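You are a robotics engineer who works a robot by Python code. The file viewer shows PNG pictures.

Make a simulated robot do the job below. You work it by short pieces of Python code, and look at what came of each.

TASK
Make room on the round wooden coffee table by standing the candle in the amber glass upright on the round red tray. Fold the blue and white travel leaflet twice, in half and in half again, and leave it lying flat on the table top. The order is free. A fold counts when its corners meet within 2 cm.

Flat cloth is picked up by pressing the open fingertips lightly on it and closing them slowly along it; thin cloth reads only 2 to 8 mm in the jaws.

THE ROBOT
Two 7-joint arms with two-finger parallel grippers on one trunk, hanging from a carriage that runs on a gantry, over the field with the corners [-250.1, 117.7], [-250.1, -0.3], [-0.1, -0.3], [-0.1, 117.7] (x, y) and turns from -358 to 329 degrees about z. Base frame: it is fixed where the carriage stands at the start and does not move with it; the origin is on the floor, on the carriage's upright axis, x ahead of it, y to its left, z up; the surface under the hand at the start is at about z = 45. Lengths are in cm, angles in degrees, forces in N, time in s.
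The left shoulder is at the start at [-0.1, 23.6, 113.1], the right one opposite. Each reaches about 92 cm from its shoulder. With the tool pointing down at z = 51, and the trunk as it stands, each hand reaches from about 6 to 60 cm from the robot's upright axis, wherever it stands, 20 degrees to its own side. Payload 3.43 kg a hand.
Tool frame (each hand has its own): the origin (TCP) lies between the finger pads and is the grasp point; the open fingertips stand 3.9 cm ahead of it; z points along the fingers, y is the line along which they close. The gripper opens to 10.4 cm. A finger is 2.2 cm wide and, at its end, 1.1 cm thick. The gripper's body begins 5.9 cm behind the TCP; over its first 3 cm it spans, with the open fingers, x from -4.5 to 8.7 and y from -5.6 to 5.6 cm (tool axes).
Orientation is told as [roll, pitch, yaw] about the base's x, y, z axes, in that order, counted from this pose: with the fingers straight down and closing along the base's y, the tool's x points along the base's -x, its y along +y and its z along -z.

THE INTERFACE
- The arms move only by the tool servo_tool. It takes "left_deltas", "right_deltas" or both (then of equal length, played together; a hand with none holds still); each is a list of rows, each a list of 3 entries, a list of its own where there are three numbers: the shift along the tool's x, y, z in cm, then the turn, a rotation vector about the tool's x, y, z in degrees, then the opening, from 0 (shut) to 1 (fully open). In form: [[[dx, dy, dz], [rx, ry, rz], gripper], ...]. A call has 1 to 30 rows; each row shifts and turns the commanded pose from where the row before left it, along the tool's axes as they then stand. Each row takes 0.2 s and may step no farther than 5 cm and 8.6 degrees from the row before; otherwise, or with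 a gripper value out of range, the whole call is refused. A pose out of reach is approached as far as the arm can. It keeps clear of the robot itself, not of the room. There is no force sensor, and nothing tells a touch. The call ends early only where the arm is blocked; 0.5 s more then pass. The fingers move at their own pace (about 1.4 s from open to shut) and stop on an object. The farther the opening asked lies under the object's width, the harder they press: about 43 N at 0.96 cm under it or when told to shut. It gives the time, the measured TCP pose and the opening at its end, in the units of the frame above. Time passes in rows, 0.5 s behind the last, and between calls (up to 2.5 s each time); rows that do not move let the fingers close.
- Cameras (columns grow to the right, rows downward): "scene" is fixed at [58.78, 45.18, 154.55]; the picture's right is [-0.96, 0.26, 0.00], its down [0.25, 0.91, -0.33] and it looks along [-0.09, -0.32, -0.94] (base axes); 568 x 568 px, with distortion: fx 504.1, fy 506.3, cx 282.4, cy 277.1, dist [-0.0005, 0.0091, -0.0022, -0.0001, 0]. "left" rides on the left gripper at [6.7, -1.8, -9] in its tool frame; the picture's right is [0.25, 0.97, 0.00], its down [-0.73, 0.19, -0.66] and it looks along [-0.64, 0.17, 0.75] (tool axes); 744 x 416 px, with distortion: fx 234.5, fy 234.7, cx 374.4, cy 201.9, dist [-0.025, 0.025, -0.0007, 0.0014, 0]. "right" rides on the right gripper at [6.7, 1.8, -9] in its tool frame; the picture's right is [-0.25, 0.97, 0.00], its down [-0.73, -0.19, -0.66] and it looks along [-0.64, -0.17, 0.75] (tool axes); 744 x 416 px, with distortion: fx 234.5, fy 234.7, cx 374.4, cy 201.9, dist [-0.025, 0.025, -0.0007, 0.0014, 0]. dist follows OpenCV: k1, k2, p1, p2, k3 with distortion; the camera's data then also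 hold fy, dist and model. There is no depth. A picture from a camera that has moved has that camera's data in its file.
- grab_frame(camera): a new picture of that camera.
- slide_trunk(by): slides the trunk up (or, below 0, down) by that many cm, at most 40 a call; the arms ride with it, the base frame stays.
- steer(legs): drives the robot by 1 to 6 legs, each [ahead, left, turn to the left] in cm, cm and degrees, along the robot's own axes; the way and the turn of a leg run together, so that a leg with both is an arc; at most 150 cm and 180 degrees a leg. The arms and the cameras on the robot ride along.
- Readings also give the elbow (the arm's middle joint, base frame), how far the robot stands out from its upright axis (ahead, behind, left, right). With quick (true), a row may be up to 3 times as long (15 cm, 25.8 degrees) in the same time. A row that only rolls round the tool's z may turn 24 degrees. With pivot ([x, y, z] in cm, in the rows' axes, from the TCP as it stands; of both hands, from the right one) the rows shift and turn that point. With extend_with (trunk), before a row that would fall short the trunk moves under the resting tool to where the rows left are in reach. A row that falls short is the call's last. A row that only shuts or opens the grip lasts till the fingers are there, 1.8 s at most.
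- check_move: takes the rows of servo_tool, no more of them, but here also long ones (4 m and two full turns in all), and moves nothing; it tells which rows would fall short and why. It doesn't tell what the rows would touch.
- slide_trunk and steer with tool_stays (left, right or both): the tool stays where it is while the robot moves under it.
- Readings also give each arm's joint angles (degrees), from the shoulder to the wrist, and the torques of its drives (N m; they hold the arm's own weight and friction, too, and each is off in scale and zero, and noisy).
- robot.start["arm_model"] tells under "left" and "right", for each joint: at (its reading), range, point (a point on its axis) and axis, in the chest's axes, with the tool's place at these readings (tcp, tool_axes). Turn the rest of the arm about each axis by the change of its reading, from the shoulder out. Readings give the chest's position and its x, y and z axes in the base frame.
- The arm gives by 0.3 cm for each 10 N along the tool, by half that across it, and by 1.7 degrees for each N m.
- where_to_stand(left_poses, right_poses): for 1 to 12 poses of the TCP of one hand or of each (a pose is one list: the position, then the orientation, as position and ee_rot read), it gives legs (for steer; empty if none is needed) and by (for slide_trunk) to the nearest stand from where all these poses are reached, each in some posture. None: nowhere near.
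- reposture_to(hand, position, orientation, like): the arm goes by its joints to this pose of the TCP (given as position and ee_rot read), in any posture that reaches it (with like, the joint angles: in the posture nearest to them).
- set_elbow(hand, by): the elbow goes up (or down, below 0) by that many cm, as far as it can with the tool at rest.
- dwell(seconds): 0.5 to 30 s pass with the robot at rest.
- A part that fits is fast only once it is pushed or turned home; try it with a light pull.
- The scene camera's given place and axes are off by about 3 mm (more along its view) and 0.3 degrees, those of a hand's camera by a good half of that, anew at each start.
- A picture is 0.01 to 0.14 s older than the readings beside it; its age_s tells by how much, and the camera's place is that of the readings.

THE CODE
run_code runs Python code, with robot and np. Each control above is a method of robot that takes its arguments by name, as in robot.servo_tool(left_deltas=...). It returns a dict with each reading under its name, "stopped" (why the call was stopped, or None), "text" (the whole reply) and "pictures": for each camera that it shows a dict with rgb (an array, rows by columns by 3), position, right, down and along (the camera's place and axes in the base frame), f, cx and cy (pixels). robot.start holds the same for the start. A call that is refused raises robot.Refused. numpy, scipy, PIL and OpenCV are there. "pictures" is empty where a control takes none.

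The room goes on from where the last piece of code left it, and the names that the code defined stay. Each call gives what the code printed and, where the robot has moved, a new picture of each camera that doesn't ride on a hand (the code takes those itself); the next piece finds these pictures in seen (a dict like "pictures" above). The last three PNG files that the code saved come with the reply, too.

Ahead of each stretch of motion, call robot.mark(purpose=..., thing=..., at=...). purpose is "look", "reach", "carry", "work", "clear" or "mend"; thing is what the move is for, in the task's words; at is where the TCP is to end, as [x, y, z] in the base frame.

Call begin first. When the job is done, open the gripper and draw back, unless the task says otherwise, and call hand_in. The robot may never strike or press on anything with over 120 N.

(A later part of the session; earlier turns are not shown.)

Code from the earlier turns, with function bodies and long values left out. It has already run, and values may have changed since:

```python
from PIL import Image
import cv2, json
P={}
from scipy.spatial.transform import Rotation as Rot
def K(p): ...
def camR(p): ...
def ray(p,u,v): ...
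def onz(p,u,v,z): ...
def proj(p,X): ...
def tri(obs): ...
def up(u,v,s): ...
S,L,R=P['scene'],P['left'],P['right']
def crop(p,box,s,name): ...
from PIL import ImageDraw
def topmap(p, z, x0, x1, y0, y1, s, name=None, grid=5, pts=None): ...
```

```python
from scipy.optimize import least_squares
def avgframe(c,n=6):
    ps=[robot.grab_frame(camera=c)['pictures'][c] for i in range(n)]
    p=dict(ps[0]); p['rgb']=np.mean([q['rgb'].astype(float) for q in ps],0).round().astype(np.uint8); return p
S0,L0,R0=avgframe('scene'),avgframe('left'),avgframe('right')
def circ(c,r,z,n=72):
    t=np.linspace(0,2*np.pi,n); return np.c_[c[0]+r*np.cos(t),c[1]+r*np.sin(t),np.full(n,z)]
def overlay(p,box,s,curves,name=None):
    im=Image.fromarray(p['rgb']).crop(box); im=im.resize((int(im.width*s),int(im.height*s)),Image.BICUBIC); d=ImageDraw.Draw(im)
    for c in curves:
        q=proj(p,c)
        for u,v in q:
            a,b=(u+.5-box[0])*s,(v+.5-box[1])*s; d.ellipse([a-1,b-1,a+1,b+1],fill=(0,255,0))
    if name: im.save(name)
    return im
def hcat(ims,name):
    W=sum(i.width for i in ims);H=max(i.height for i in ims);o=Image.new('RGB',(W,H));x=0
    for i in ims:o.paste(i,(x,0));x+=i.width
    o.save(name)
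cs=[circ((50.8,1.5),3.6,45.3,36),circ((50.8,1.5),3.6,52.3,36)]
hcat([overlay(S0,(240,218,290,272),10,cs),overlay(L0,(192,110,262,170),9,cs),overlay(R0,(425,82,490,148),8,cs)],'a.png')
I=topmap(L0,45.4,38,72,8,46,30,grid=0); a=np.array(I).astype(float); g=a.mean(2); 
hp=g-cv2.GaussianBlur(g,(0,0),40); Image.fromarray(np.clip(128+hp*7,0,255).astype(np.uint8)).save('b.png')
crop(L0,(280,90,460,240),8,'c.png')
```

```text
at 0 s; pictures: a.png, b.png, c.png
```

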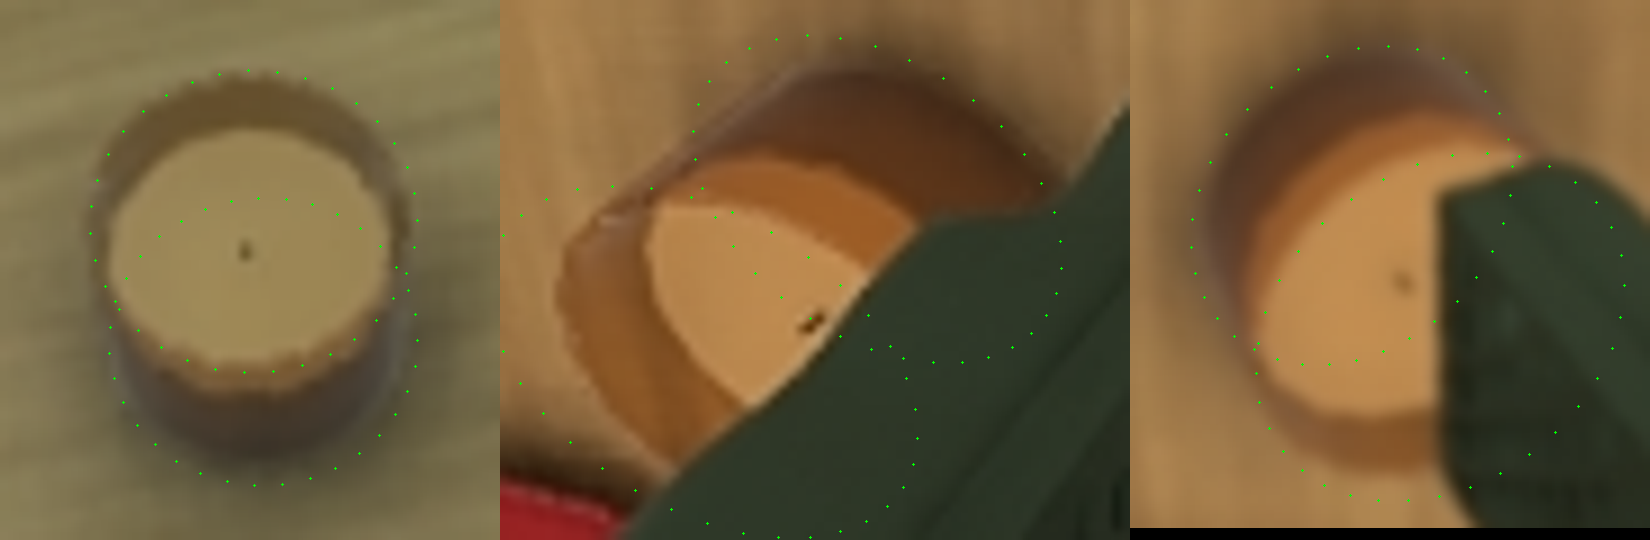

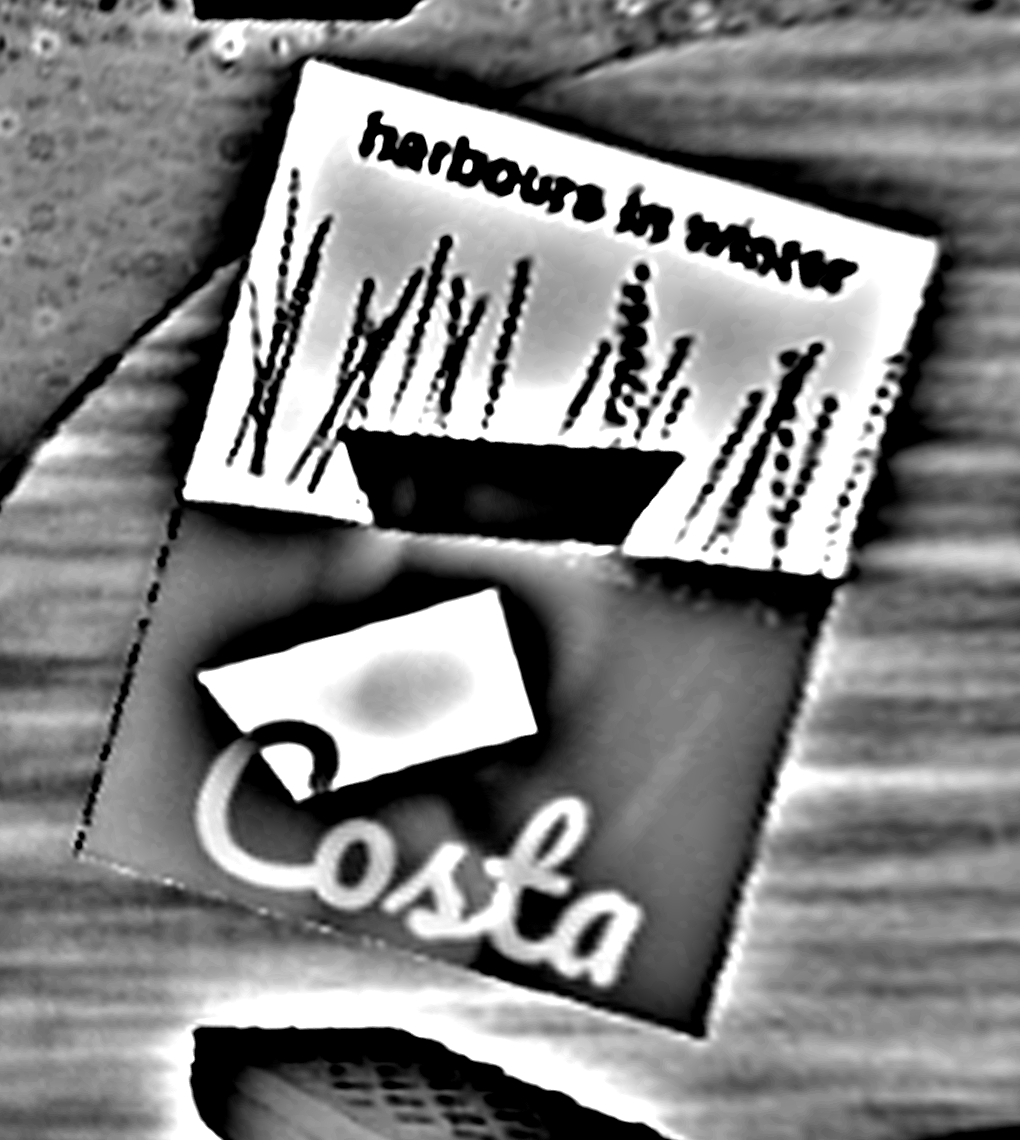

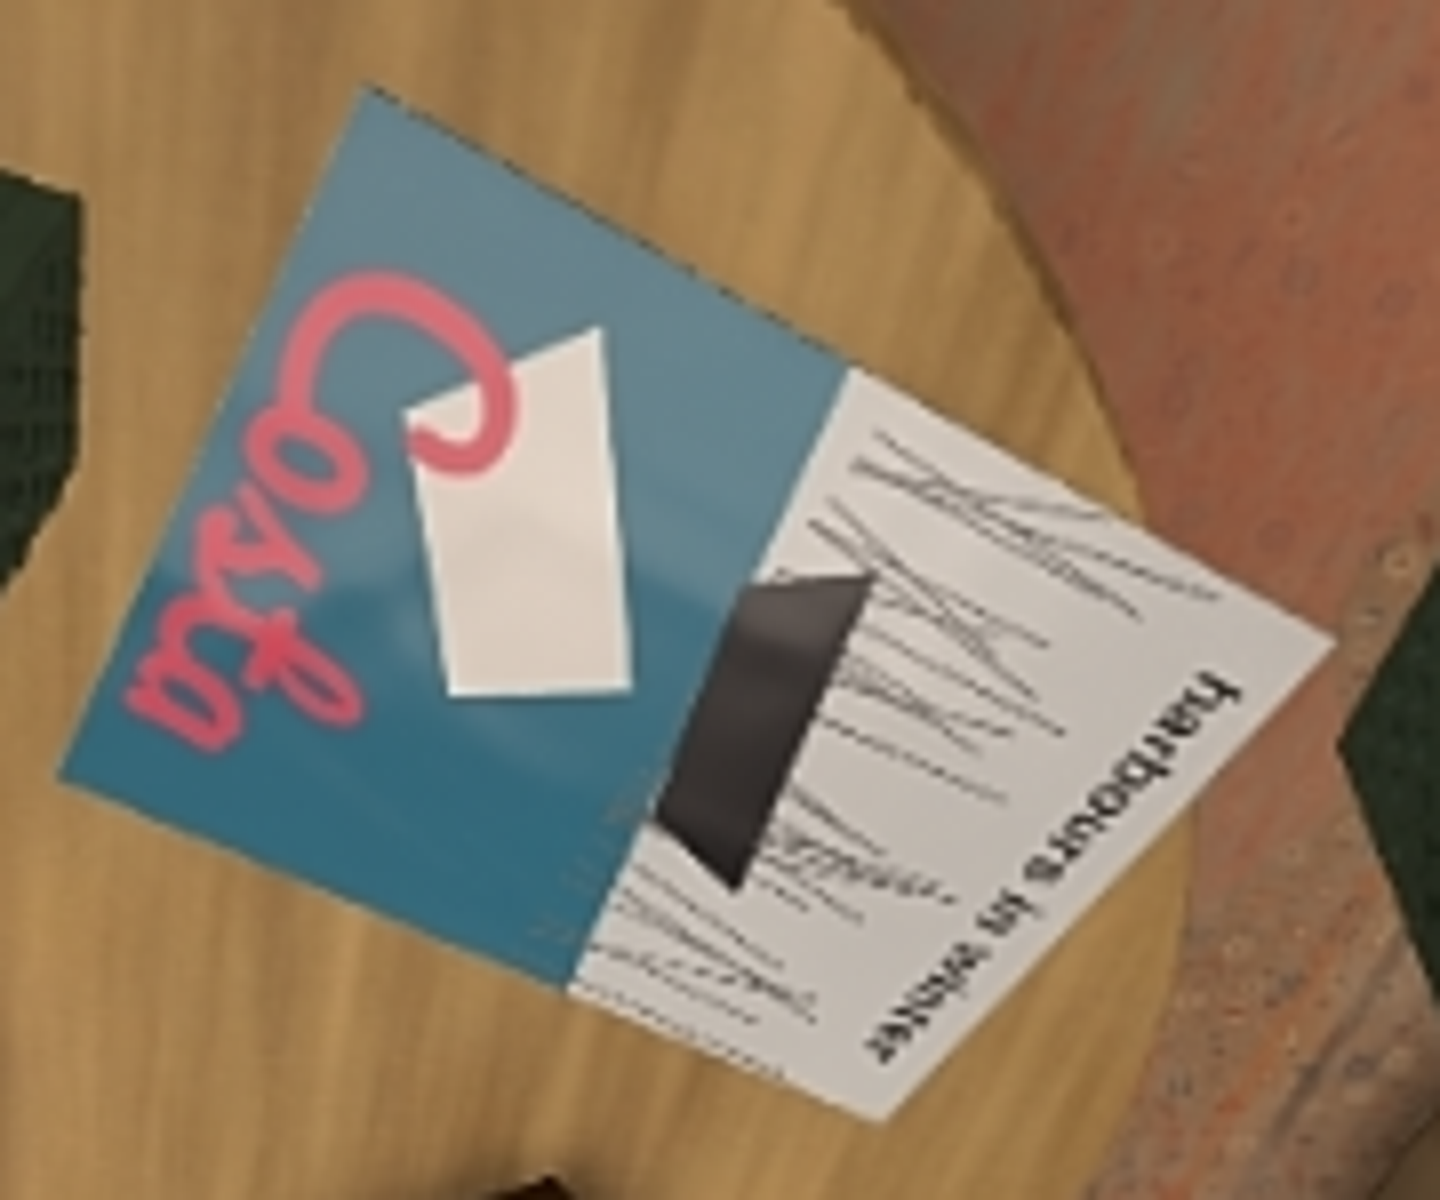

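```python
from scipy.spatial.transform import Slerp
AM=robot.start['arm_model']
R_DOWN=np.diag([-1.,1,-1])
def rpy2R(r): return Rot.from_euler('xyz',r,degrees=True).as_matrix()@R_DOWN
def R2rpy(M): return Rot.from_matrix(M@R_DOWN.T).as_euler('xyz',degrees=True)
def rv(ax,deg): 
    ax=np.array(ax,float); return Rot.from_rotvec(ax/np.linalg.norm(ax)*np.radians(deg)).as_matrix()
def _rod(a,t):
    Kx=np.array([[0,-a[2],a[1]],[a[2],0,-a[0]],[-a[1],a[0],0]]); return np.eye(3)+np.sin(t)*Kx+(1-np.cos(t))*Kx@Kx
def fk(h,q,full=False):
    m=AM[h]; Rm=np.eye(3); t=np.zeros(3); pts=[];axs=[]
    for i in range(7):
        p=np.array(m['point'][i]);a=np.array(m['axis'][i]);a=a/np.linalg.norm(a)
        pts.append(Rm@p+t);axs.append(Rm@a)
        r=_rod(a,np.radians(q[i]-m['at'][i])); t=t+Rm@(p-r@p); Rm=Rm@r
    T=Rm@np.array(m['tcp'])+t; M=Rm@np.array(m['tool_axes']).T
    return (T,M,np.array(pts),np.array(axs)) if full else (T,M)
def ik(h,p,M,q0,stand,it=80,margin=2):
    # stand=(x,y,heading,chest z)
    C=rv([0,0,1],stand[2]); pc=C.T@(np.array(p)-[stand[0],stand[1],stand[3]]); Mc=C.T@M
    rg=np.array(AM[h]['range']); lo,hi=rg[:,0]+margin,rg[:,1]-margin; q=np.clip(np.array(q0,float),lo,hi)
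    for k in range(it):
        T,Mm,pts,axs=fk(h,q,True); e=np.r_[pc-T,20*Rot.from_matrix(Mc@Mm.T).as_rotvec()]
        if np.linalg.norm(e)<0.02:break
        J=np.vstack([np.cross(axs,T-pts).T,20*axs.T]); w=np.ones(7)
        for _ in range(3):
            Jw=J*w; dq=np.degrees(Jw.T@np.linalg.solve(Jw@Jw.T+1.0*np.eye(6),e))
            b=((q<=lo+1e-6)&(dq<0))|((q>=hi-1e-6)&(dq>0))
            if not b.any():break
            w[b]=0
        dq*=min(1,12/max(1e-9,np.abs(dq).max())); q=np.clip(q+dq,lo,hi)
    return q,float(np.linalg.norm(e))
def toolR(zdir,ydir):
    z=np.array(zdir,float);z/=np.linalg.norm(z);y=np.array(ydir,float);y=y-z*(y@z);y/=np.linalg.norm(y);return np.c_[np.cross(y,z),y,z]
def dirv(az,down): 
    a,d=np.radians(az),np.radians(down); return np.array([np.cos(a)*np.cos(d),np.sin(a)*np.cos(d),-np.sin(d)])
def lean(az,down):  # tool pointing along azimuth az, 'down' degrees below horizontal, fingers side by side, camera below/behind
    return toolR(dirv(az,down),dirv(az+90,0))
last=dict(robot.start)
print(fk('left',last['left_joint angles']))
for hd in [0,15,25,35]:
  for dn in [90,75,60,50]:
    M=lean(-5,dn)
    q,e=ik('right',[50.8,1.5,52]-dirv(-5,dn)*0,M,last['right_joint angles'],(0,0,hd,99))
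    q2,e2=ik('right',[73.5,-18.3,52],M,q,(0,0,hd,99))
    print(hd,dn,q.round(),round(e,1),q2.round(),round(e2,1))
```

```text
(array([ 32.57,  23.88, -35.09]), array([[-1.,  0.,  0.],
       [ 0.,  1.,  0.],
       [-0.,  0., -1.]]))
0 90 [ -26.   12.   44.   34.   35. -109.   66.] 0.0 [ -4.  64. -10.  27.  25. -90.  34.] 6.0
0 75 [-29.   0.  45.  48.  21. -97.  65.] 0.0 [ -5.  73. -15.  14.  14. -65.  29.] 2.3
0 60 [-33.  -8.  43.  59.   5. -83.  65.] 0.0 [ -6.  45.  13.  20.   8. -57.  29.] 0.0
0 50 [-35. -12.  41.  63.  -7. -74.  67.] 0.0 [ -6.  32.  21.  28.   2. -48.  29.] 0.0
15 90 [ -14.   -5.   53.   46.   38. -115.   71.] 0.0 [ 11.  64. -11.  25.  27. -92.  36.] 1.4
15 75 [ -17.  -15.   51.   60.   22. -101.   69.] 0.0 [ 10.  35.  24.  25.  21. -82.  34.] 0.0
15 60 [-22. -21.  47.  69.   5. -86.  69.] 0.0 [ 10.  17.  32.  39.  13. -69.  31.] 0.0
15 50 [-24. -24.  44.  74.  -8. -77.  72.] 0.0 [  9.  10.  33.  45.   6. -57.  30.] 0.0
25 90 [  -4.  -16.   58.   54.   39. -117.   73.] 0.0 [ 22.  42.  20.  19.  30. -98.  38.] 0.0
25 75 [  -9.  -24.   54.   68.   23. -103.   70.] 0.0 [ 21.  19.  34.  36.  24. -88.  35.] 0.0
25 60 [-13. -30.  48.  77.   5. -88.  71.] 0.0 [ 21.   5.  38.  48.  15. -72.  31.] 0.0
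25 50 [-17. -32.  45.  81.  -9. -78.  75.] 0.0 [ 20.  -1.  37.  54.   8. -60.  29.] 0.0
35 90 [   6.  -27.   61.   62.   40. -118.   74.] 0.0 [  34.   25.   33.   29.   33. -106.   39.] 0.0
35 75 [   1.  -34.   55.   76.   23. -103.   71.] 0.0 [ 33.   8.  41.  44.  26. -92.  34.] 0.0
35 60 [ -4. -39.  49.  85.   4. -87.  72.] 0.0 [ 33.  -4.  41.  56.  17. -75.  29.] 0.0
35 50 [ -8. -40.  45.  88.  -9. -78.  76.] 0.0 [ 32. -10.  40.  62.  10. -61.  26.] 0.0
at 0 s; pictures: none, as the robot has not moved
```

```python
from scipy.interpolate import CubicSpline, PchipInterpolator
from scipy.spatial.transform import RotationSpline
cmd={}
def meas(h,r=None):
    r=r or last; return np.array(r[h+'_position'],float),rpy2R(r[h+'_ee_rot'])
def sync(h,g=None):
    p,M=meas(h); cmd[h]=[p,M,cmd[h][2] if g is None else g]
def ang(A,B): return np.degrees(np.linalg.norm(Rot.from_matrix(A.T@B).as_rotvec()))
def path(h,wps,v=3.5,w=7.5,n=None,start=None,ease=True):
    """smooth path through waypoints (p,M,g); returns list of poses"""
    W=[start or cmd[h]]+[list(x) for x in wps]
    for i in range(1,len(W)):
        for k in range(3):
            if W[i][k] is None: W[i][k]=W[i-1][k]
    Ps=np.array([x[0] for x in W],float); Ms=[x[1] for x in W]; G=np.array([x[2] for x in W],float)
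    d=[max(np.linalg.norm(Ps[i+1]-Ps[i])/v,ang(Ms[i],Ms[i+1])/w,0.05) for i in range(len(W)-1)]
    t=np.r_[0,np.cumsum(d)]; fp=PchipInterpolator(t,Ps); fr=Slerp(t,Rot.from_matrix(np.array(Ms)))
    N=n or max(1,int(np.ceil(t[-1]*(1.2 if ease else 1)))+(1 if ease else 0))
    while True:
        u=np.arange(1,N+1)/N
        if ease:
            a=0.17; u=np.where(u<a,u*u/(2*a*(1-a)),np.where(u>1-a,1-(1-u)**2/(2*a*(1-a)),(u-a/2)/(1-a)))
        tt=np.clip(u*t[-1],0,t[-1]); out=[[fp(x),fr(x).as_matrix(),float(np.interp(x,t,G))] for x in tt]
        al=[W[0]]+out
        if all(np.linalg.norm(al[i+1][0]-al[i][0])<4.9 and ang(al[i][1],al[i+1][1])<8.5 for i in range(N)): return out
        N+=1
def rows(h,poses,start=None):
    p,M,_=start or cmd[h]; out=[]
    for q,N,g in poses:
        out.append([[round(float(x),4) for x in M.T@(q-p)],[round(float(x),4) for x in np.degrees(Rot.from_matrix(M.T@N).as_rotvec())],float(np.clip(g,0,1))]); p,M=q,N
    return out
def status():
    for h in('left','right'):
        p,M=meas(h); print(h,'pos',p,'err',p-cmd[h][0],'rot err',np.degrees(Rot.from_matrix(M@cmd[h][1].T).as_rotvec()),'open',last[h+'_opening'],'q',last[h+'_joint angles'],'tau',last[h+'_joint torques'])
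    print('t',last['time'],'chest',last['chest position'],'stopped',last['stopped'])
def pad(left,right):
    if left and right:
        n=max(len(left),len(right)); left=left+[left[-1]]*(n-len(left)); right=right+[right[-1]]*(n-len(right))
    return left,right
def check(left=None,right=None):
    left,right=pad(left,right); kw={}
    if left: kw['left_deltas']=rows('left',left)[:30]
    if right: kw['right_deltas']=rows('right',right)[:30]
    r=robot.check_move(**kw); print(r['text']); return r
def go(left=None,right=None,quiet=False):
    global last
    left,right=pad(left,right); n=len(left or right)
    for i in range(0,n,30):
        kw={}
        if left: kw['left_deltas']=rows('left',left[i:i+30])
        if right: kw['right_deltas']=rows('right',right[i:i+30])
        r=robot.servo_tool(**kw); last=r
        if left: cmd['left']=list(left[i:i+30][-1])
        if right: cmd['right']=list(right[i:i+30][-1])
        if r['stopped']: print('STOPPED',r['text']); break
    if not quiet: status()
    return r
ZT=45.3
robot.mark(purpose='reach',thing='candle in the amber glass',at=[49.7,1.6,52.0])
r=robot.slide_trunk(by=-14); last=r; print(r['text'])
sync('left',1.0); sync('right',1.0)
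Mc=lean(-5,58); zc=Mc[:,2]
CAN=np.array([50.85,1.5]); 
pg=np.r_[CAN,ZT+4.5]-2.3*zc
pre=pg-6.5*zc+[0,0,2.0]
print(pg,pre)
pp=path('right',[(pre,Mc,1.0)])
check(right=pp+path('right',[(pg,Mc,1.0)],start=pp[-1])+[[pg+[8,-8,7],Mc,1],[pg+[23.2,-19.2,6],Mc,1],[pg+[23.2,-19.2,0.3],Mc,1]])
```

```text
time: 2.2
left_position: [32.49, 24.01, 64.08]
left_ee_rot: [-0.1, -0.1, 0.0]
left_opening: 10.4
left_joint angles: [0.6, -51.0, 69.9, 93.0, 58.5, -145.9, 57.9]
left_joint torques: [-0.22, 4.99, 13.73, 9.2, -0.18, 0.14, -0.02]
left_elbow: [-4.16, 23.64, 74.94]
right_position: [39.17, -10.2, 66.28]
right_ee_rot: [0.0, -0.1, 0.1]
right_opening: 10.4
right_joint angles: [-18.9, -35.5, 81.5, 65.1, 57.3, -144.5, 76.2]
right_joint torques: [-0.2, 8.34, 20.21, 12.18, -0.09, 0.06, -0.04]
right_elbow: [4.42, -22.12, 77.45]
trunk travel left (down, up): [-0.5, 63.5]
robot x, y, heading: [-0.14, 0.26, 0.1]
stands out: [44.8, 19.9, 30.7, 34.0]
chest position: [-0.01, 0.05, 99.23]
chest axes: [[1.0, 0.0001, 0.0007], [-0.0001, 1.0, -0.0001], [-0.0007, 0.0001, 1.0]]
[49.64  1.61 51.75] [46.2   1.91 59.26]
every row is in reach
at 2 s; pictures: scene
```

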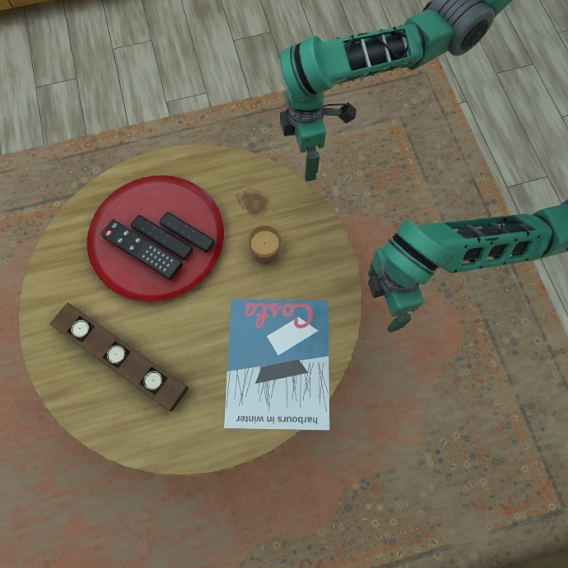

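```python
L1,R1=avgframe('left'),avgframe('right')
go(right=pp)
R2=avgframe('right')
cs=[circ(CAN,3.3,ZT,36),circ(CAN,3.5,ZT+6.3,36)]
overlay(R2,(0,0,744,416),2,cs,'a.png')
overlay(R1,(0,0,744,416),2,cs,'b.png')
overlay(L1,(0,0,744,416),2,cs,'c.png')
```

```text
left pos [32.44 23.97 64.03] err [-0.05 -0.04 -0.05] rot err [0.  0.1 0. ] open 10.4 q [0.5, -51.1, 69.8, 93.0, 58.4, -145.8, 57.9] tau [0.05, 4.74, 14.11, 9.38, -0.1, 0.1, -0.01]
right pos [46.08  1.87 59.26] err [-0.12 -0.04 -0.  ] rot err [ 0.   0.  -0.1] open 10.4 q [-37.1, -21.2, 54.5, 69.4, 7.0, -94.2, 70.2] tau [0.02, 9.72, 20.03, 14.21, -0.6, 0.3, 0.09]
t 4.6 chest [-0.01, 0.06, 99.25] stopped None
at 5 s; pictures: scene, a.png, b.png, c.png
```

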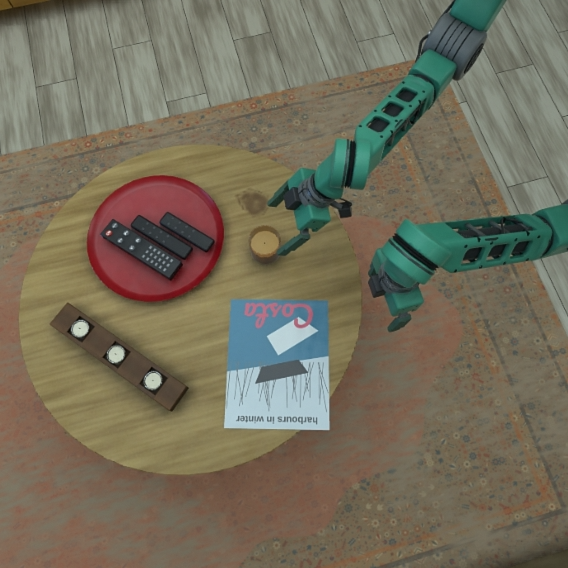

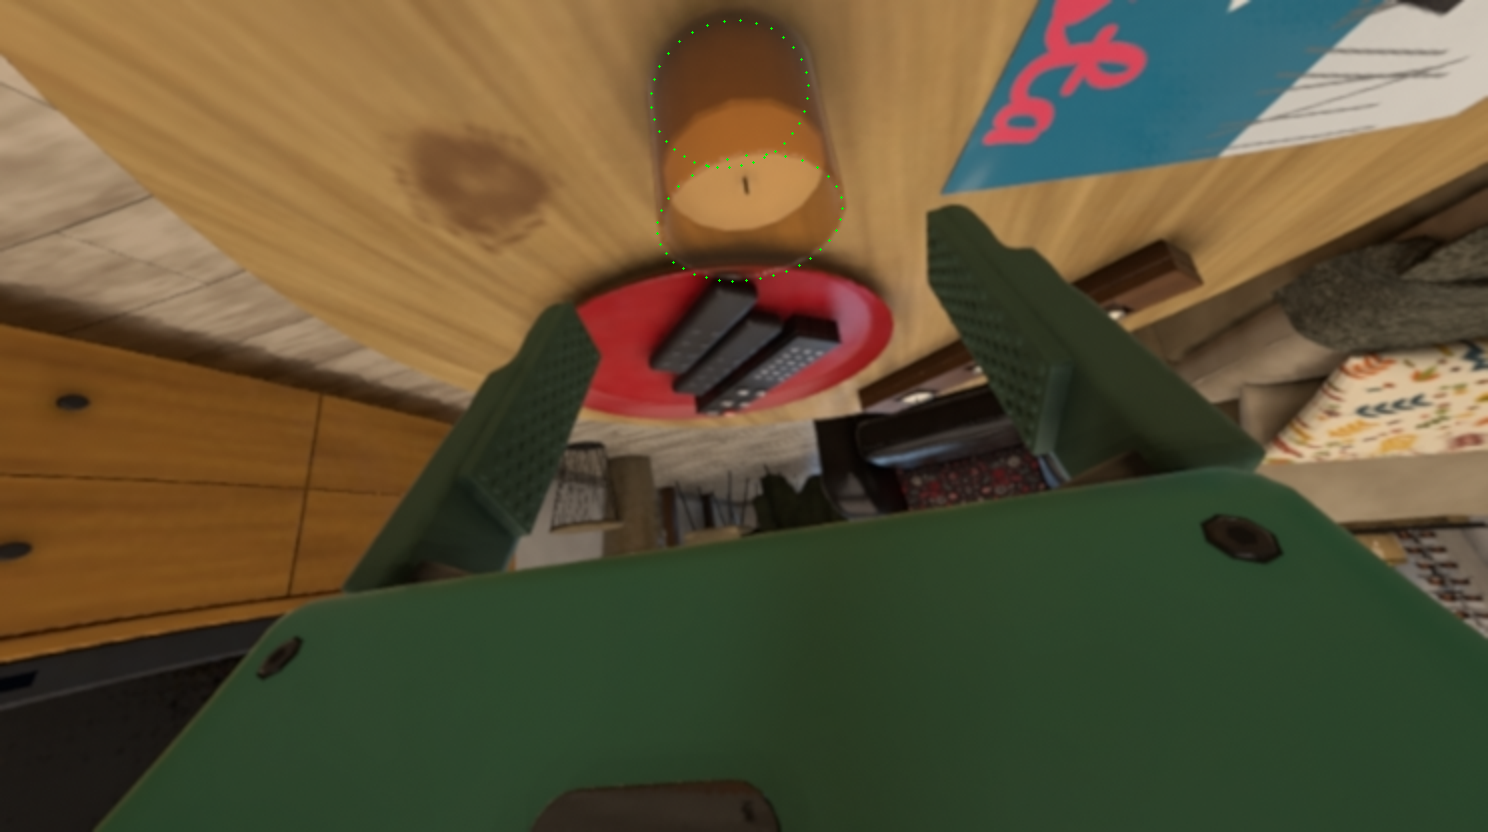

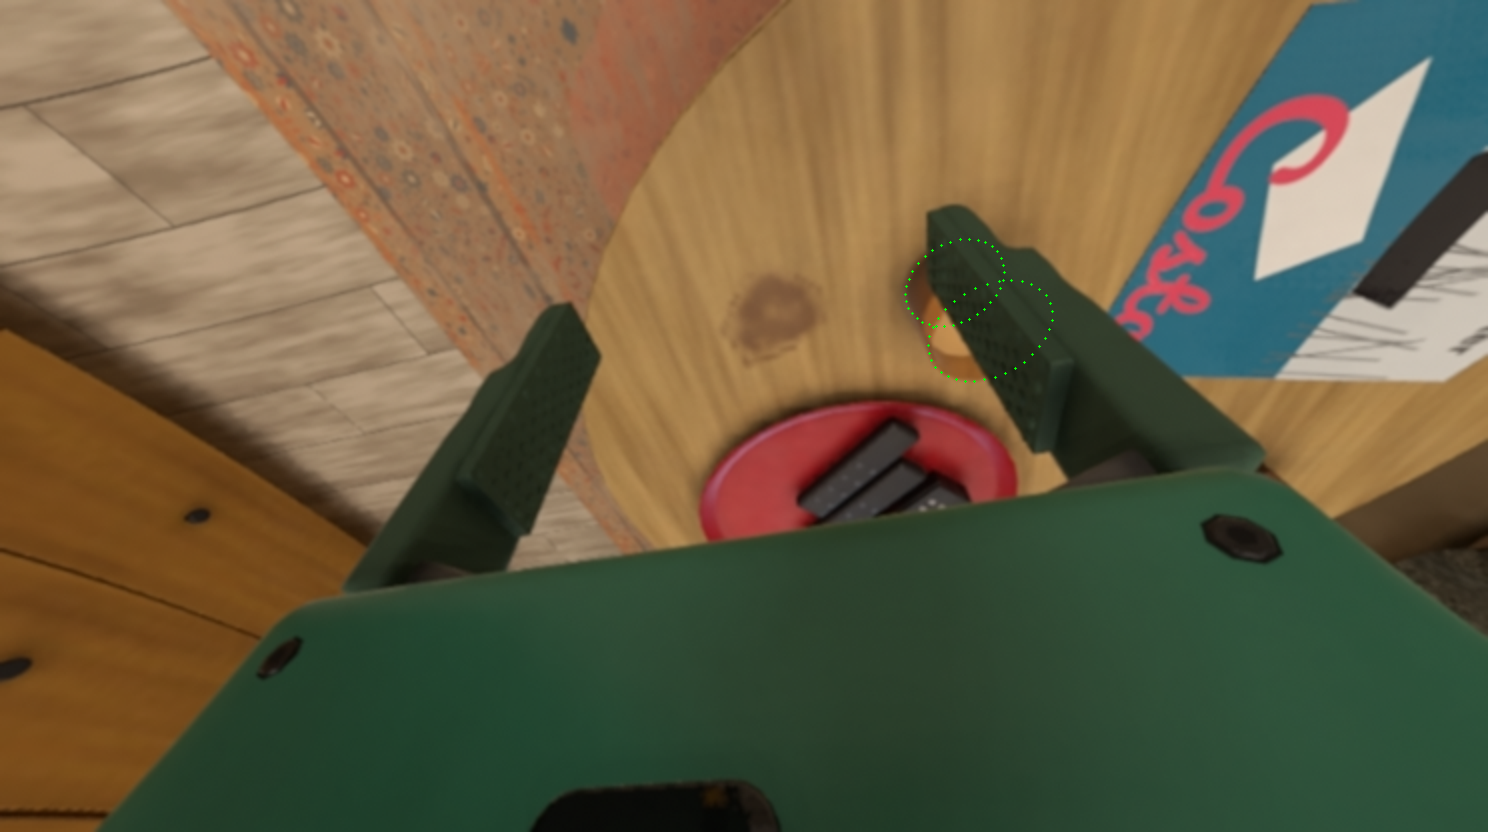

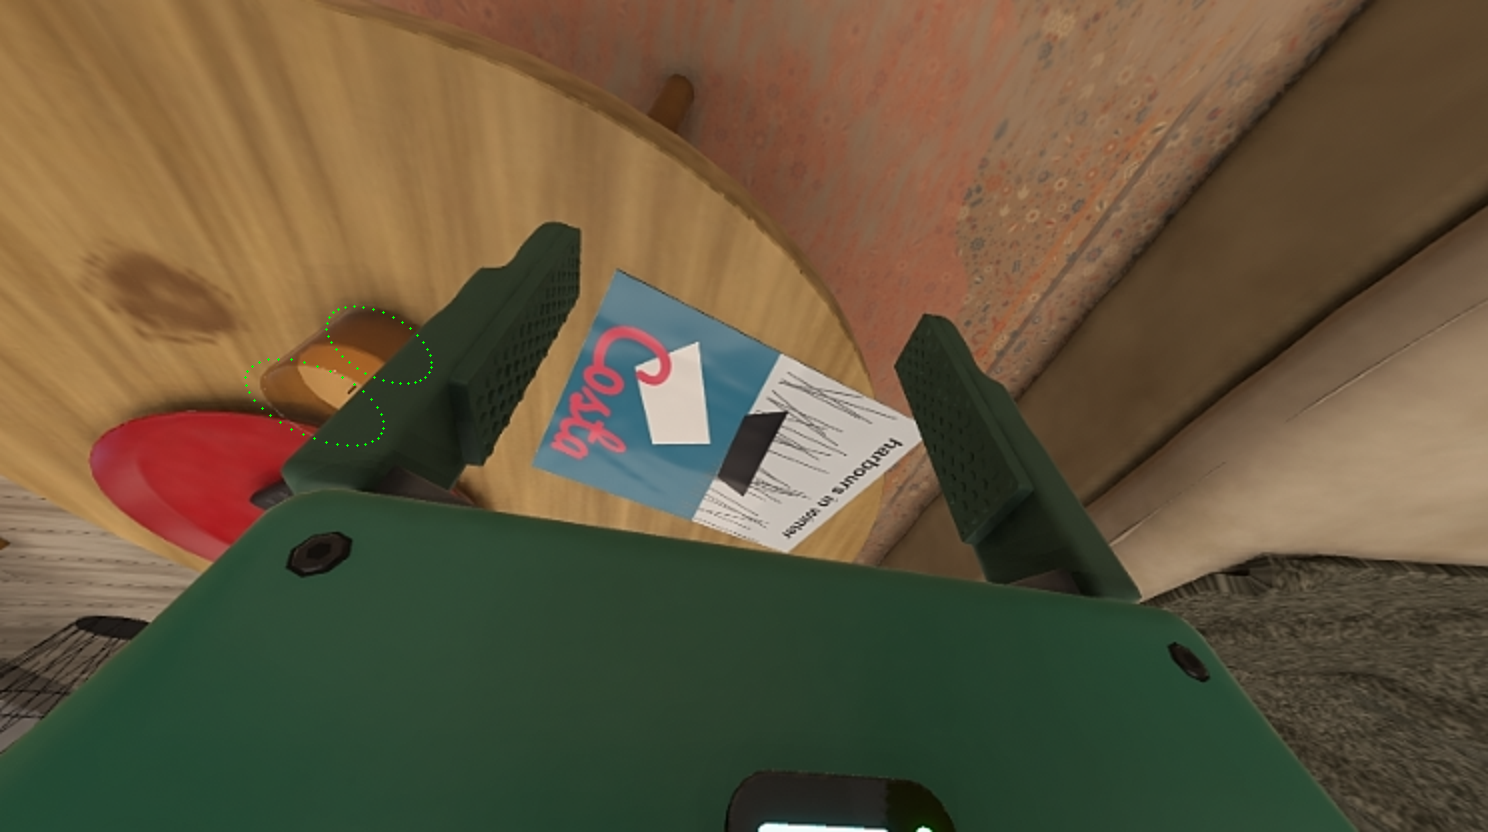

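```python
pg=np.r_[50.8,1.55,ZT+4.5]-2.3*zc
robot.mark(purpose='reach',thing='candle in the amber glass',at=pg.round(1).tolist())
pp=path('right',[(pg,Mc,0.95)],v=2.5)
go(right=pp+[[pg,Mc,6.3/10.4]])
R3=avgframe('right',3)
overlay(R3,(0,0,744,416),2,cs,'a.png')
```

```text
left pos [32.53 24.   64.13] err [ 0.04 -0.01  0.05] rot err [0.  0.1 0. ] open 10.4 q [0.5, -51.1, 69.8, 93.0, 58.4, -145.8, 57.9] tau [-0.54, 5.36, 14.21, 9.45, -0.06, 0.07, -0.02]
right pos [49.62  1.67 51.51] err [ 0.03  0.01 -0.24] rot err [-0.08  0.01 -0.25] open 6.28 q [-34.5, -12.2, 45.6, 58.8, 1.6, -80.5, 66.4] tau [-0.42, 11.01, 20.01, 13.18, -0.44, 0.14, -0.02]
t 7.1 chest [-0.02, 0.06, 99.25] stopped None
at 7 s; pictures: scene, a.png
```

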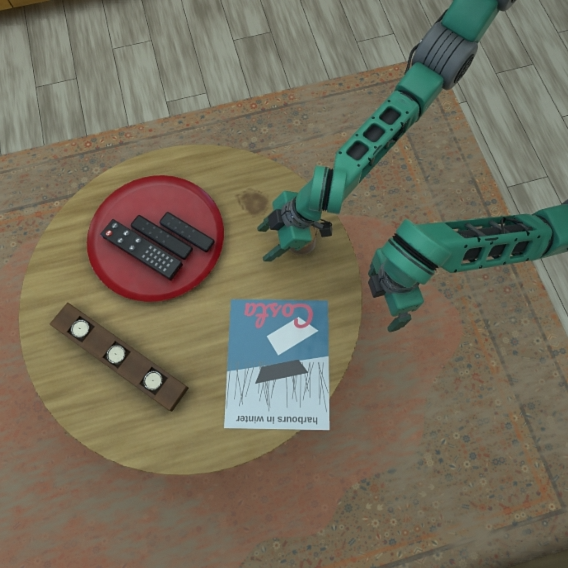

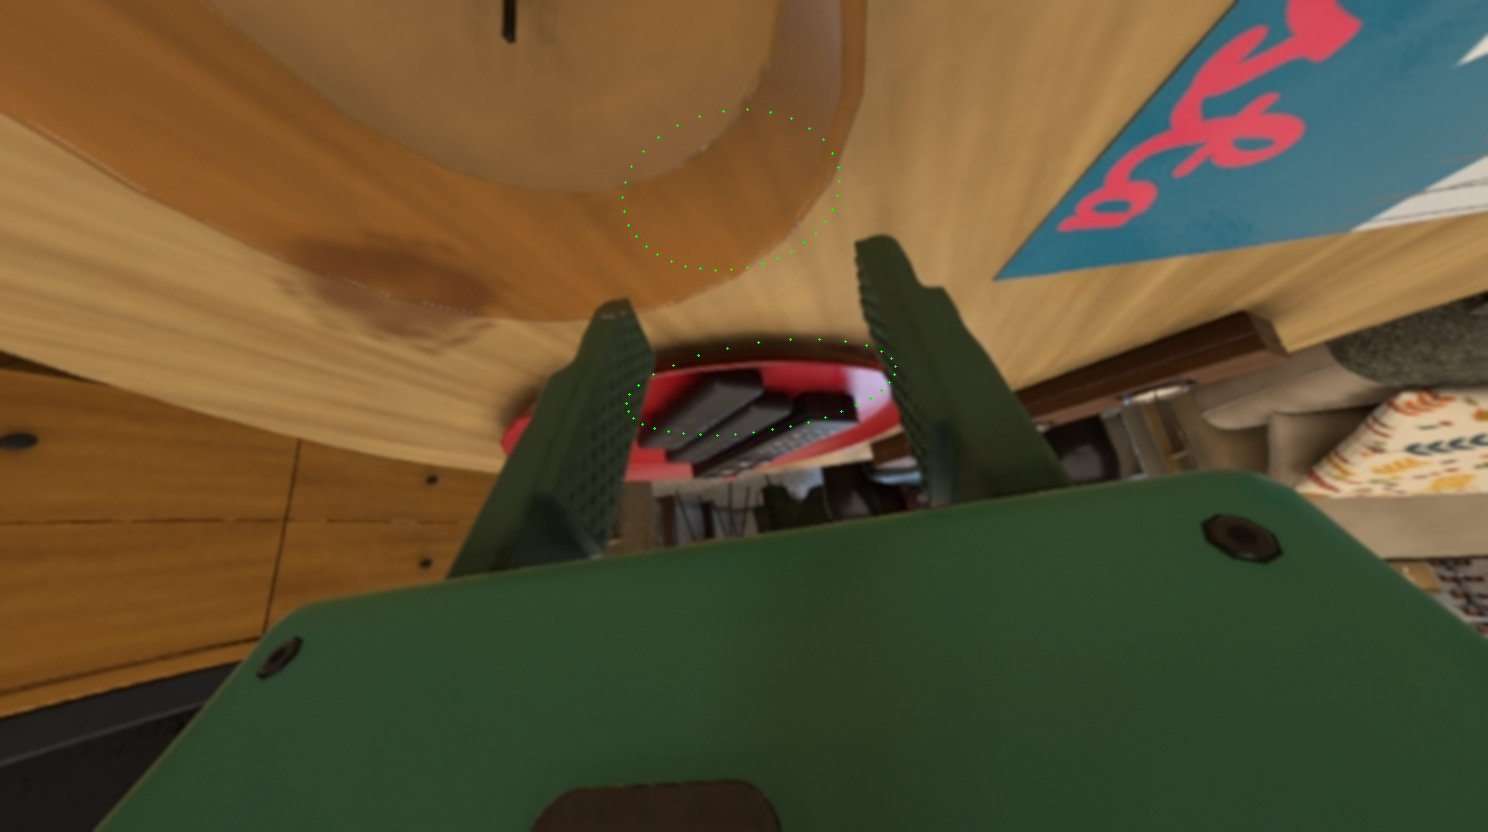

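```python
S3,L3=avgframe('scene'),avgframe('left')
print(R3['position'])
crop(S3,(230,170,370,300),9,'b.png')
overlay(L3,(0,0,744,416),2,cs,'c.png')
```

```text
[39.28  4.3  55.52]
at 7 s; pictures: b.png, c.png
```

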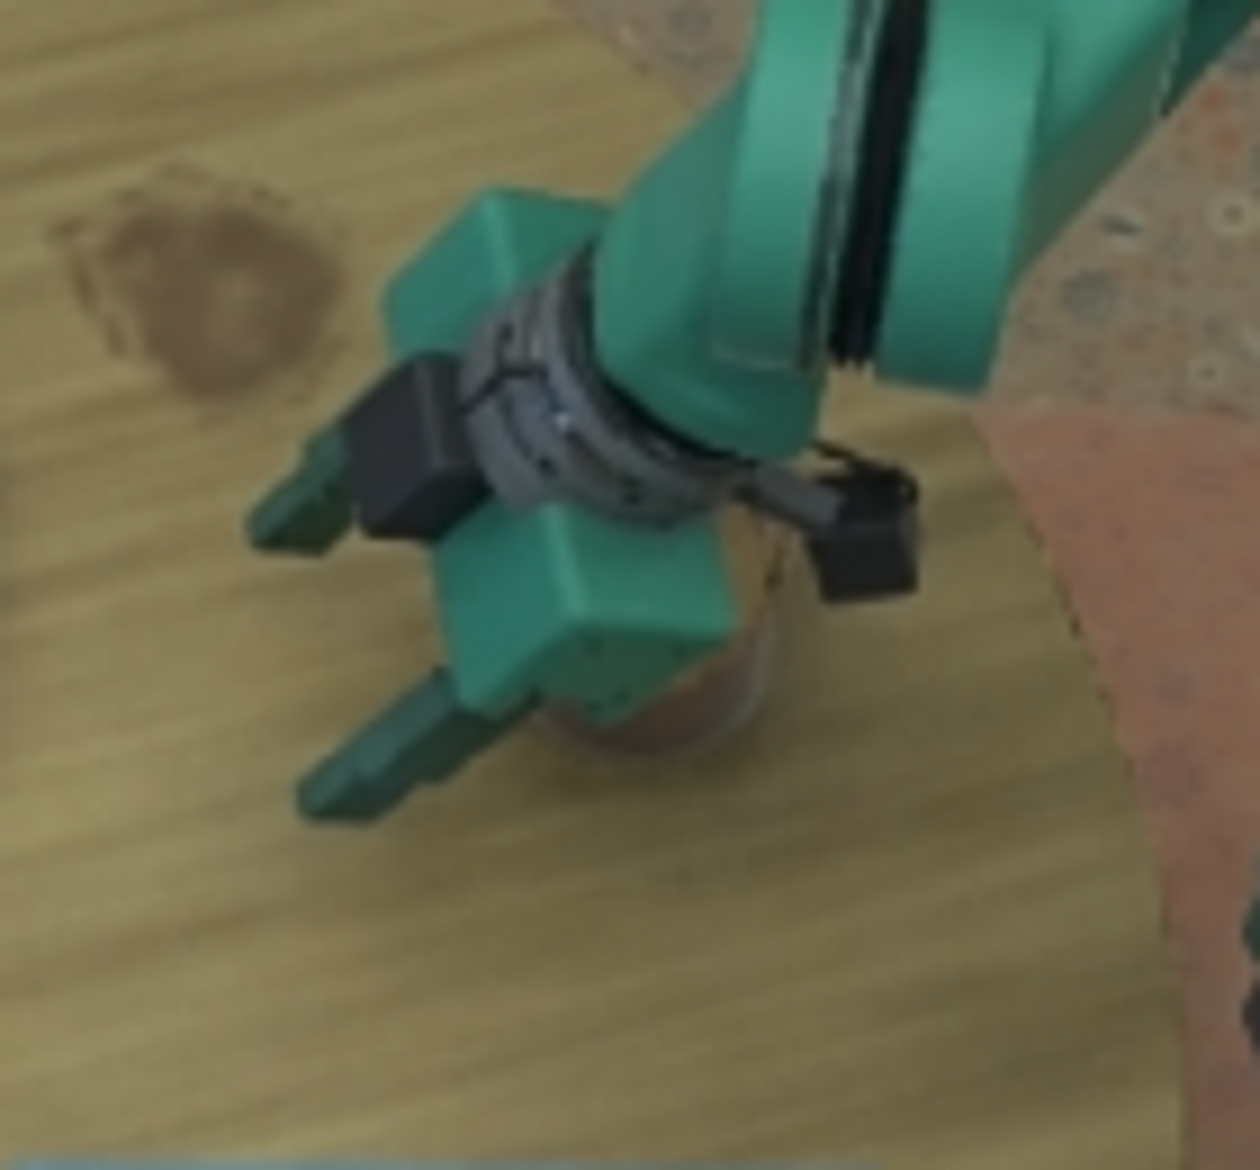

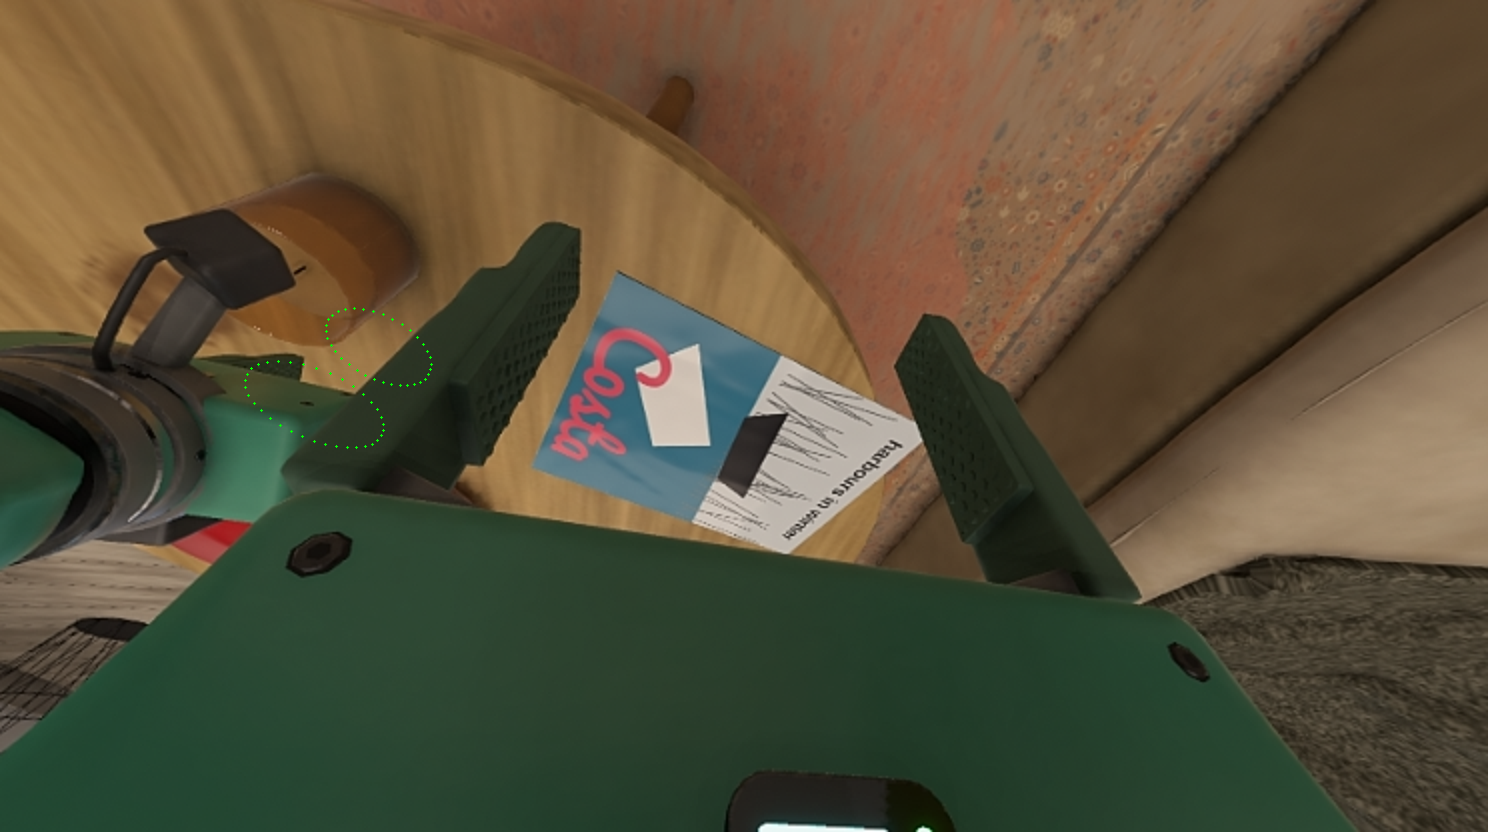

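```python
print('wick tip',tri([(R3,*up(510,41,2)),(L3,*up(295,274,2))]))
print('old wick tip',tri([(R2,*up(747,193,2)),(L1,*up(348,394,2))]))
def toolcam(p,h):
    t,M=meas(h); q=dict(p); q['position']=M.T@(p['position']-t)
    for k in('right','down','along'): q[k]=M.T@p[k]
    return q
RT=toolcam(R3,'right'); LT=toolcam(L3,'left'); print(RT['position'],RT['along'],LT['position'])
def ony(p,u,v,y):
    o,d=ray(p,u,v); return o+d*(y-o[1])/d[1]
for uv in [(927,212),(927,280),(1055,365),(1035,450)]: print(ony(RT,*up(*uv,2),5.2))
for uv in [(570,303),(600,355),(468,475),(528,530)]: print(ony(RT,*up(*uv,2),-5.2))
for uv in [(627,299),(654,355),(550,495),(600,550)]: print('n',ony(RT,*up(*uv,2),-3.14))
for uv in [(855,243),(858,305)]: print('n',ony(RT,*up(*uv,2),3.14))
c2=np.array([42.3,2.0]); cs2=[circ(c2,3.45,ZT,48),circ(c2,3.5,ZT+6.2,96)]
overlay(R3,(0,0,744,250),2,cs2,'a.png')
overlay(L3,(60,60,260,220),7,cs2,'b.png')
crop(R2,(300,0,450,160),7,'c.png')
```

```text
wick tip (array([42.86,  1.12, 49.12]), [0.3, 0.3])
old wick tip (array([51.89,  1.42, 49.16]), [0.11, 0.11])
[ 6.81  1.67 -8.99] [-0.63 -0.16  0.76] [ 6.7  -1.76 -8.8 ]
[1.42 5.2  3.86]
[-0.65  5.2   3.95]
[ 1.43  5.2  -3.08]
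[-0.63  5.2  -3.02]
[ 1.55 -5.2   3.47]
[-0.41 -5.2   3.5 ]
[ 1.58 -5.2  -3.2 ]
[-0.42 -5.2  -3.11]
n [ 1.63 -3.14  2.6 ]
n [-0.32 -3.14  2.63]
n [ 1.58 -3.14 -4.08]
n [-0.23 -3.14 -4.02]
n [1.41 3.14 3.07]
n [-1.07  3.14  4.11]
at 7 s; pictures: a.png, b.png, c.png
```

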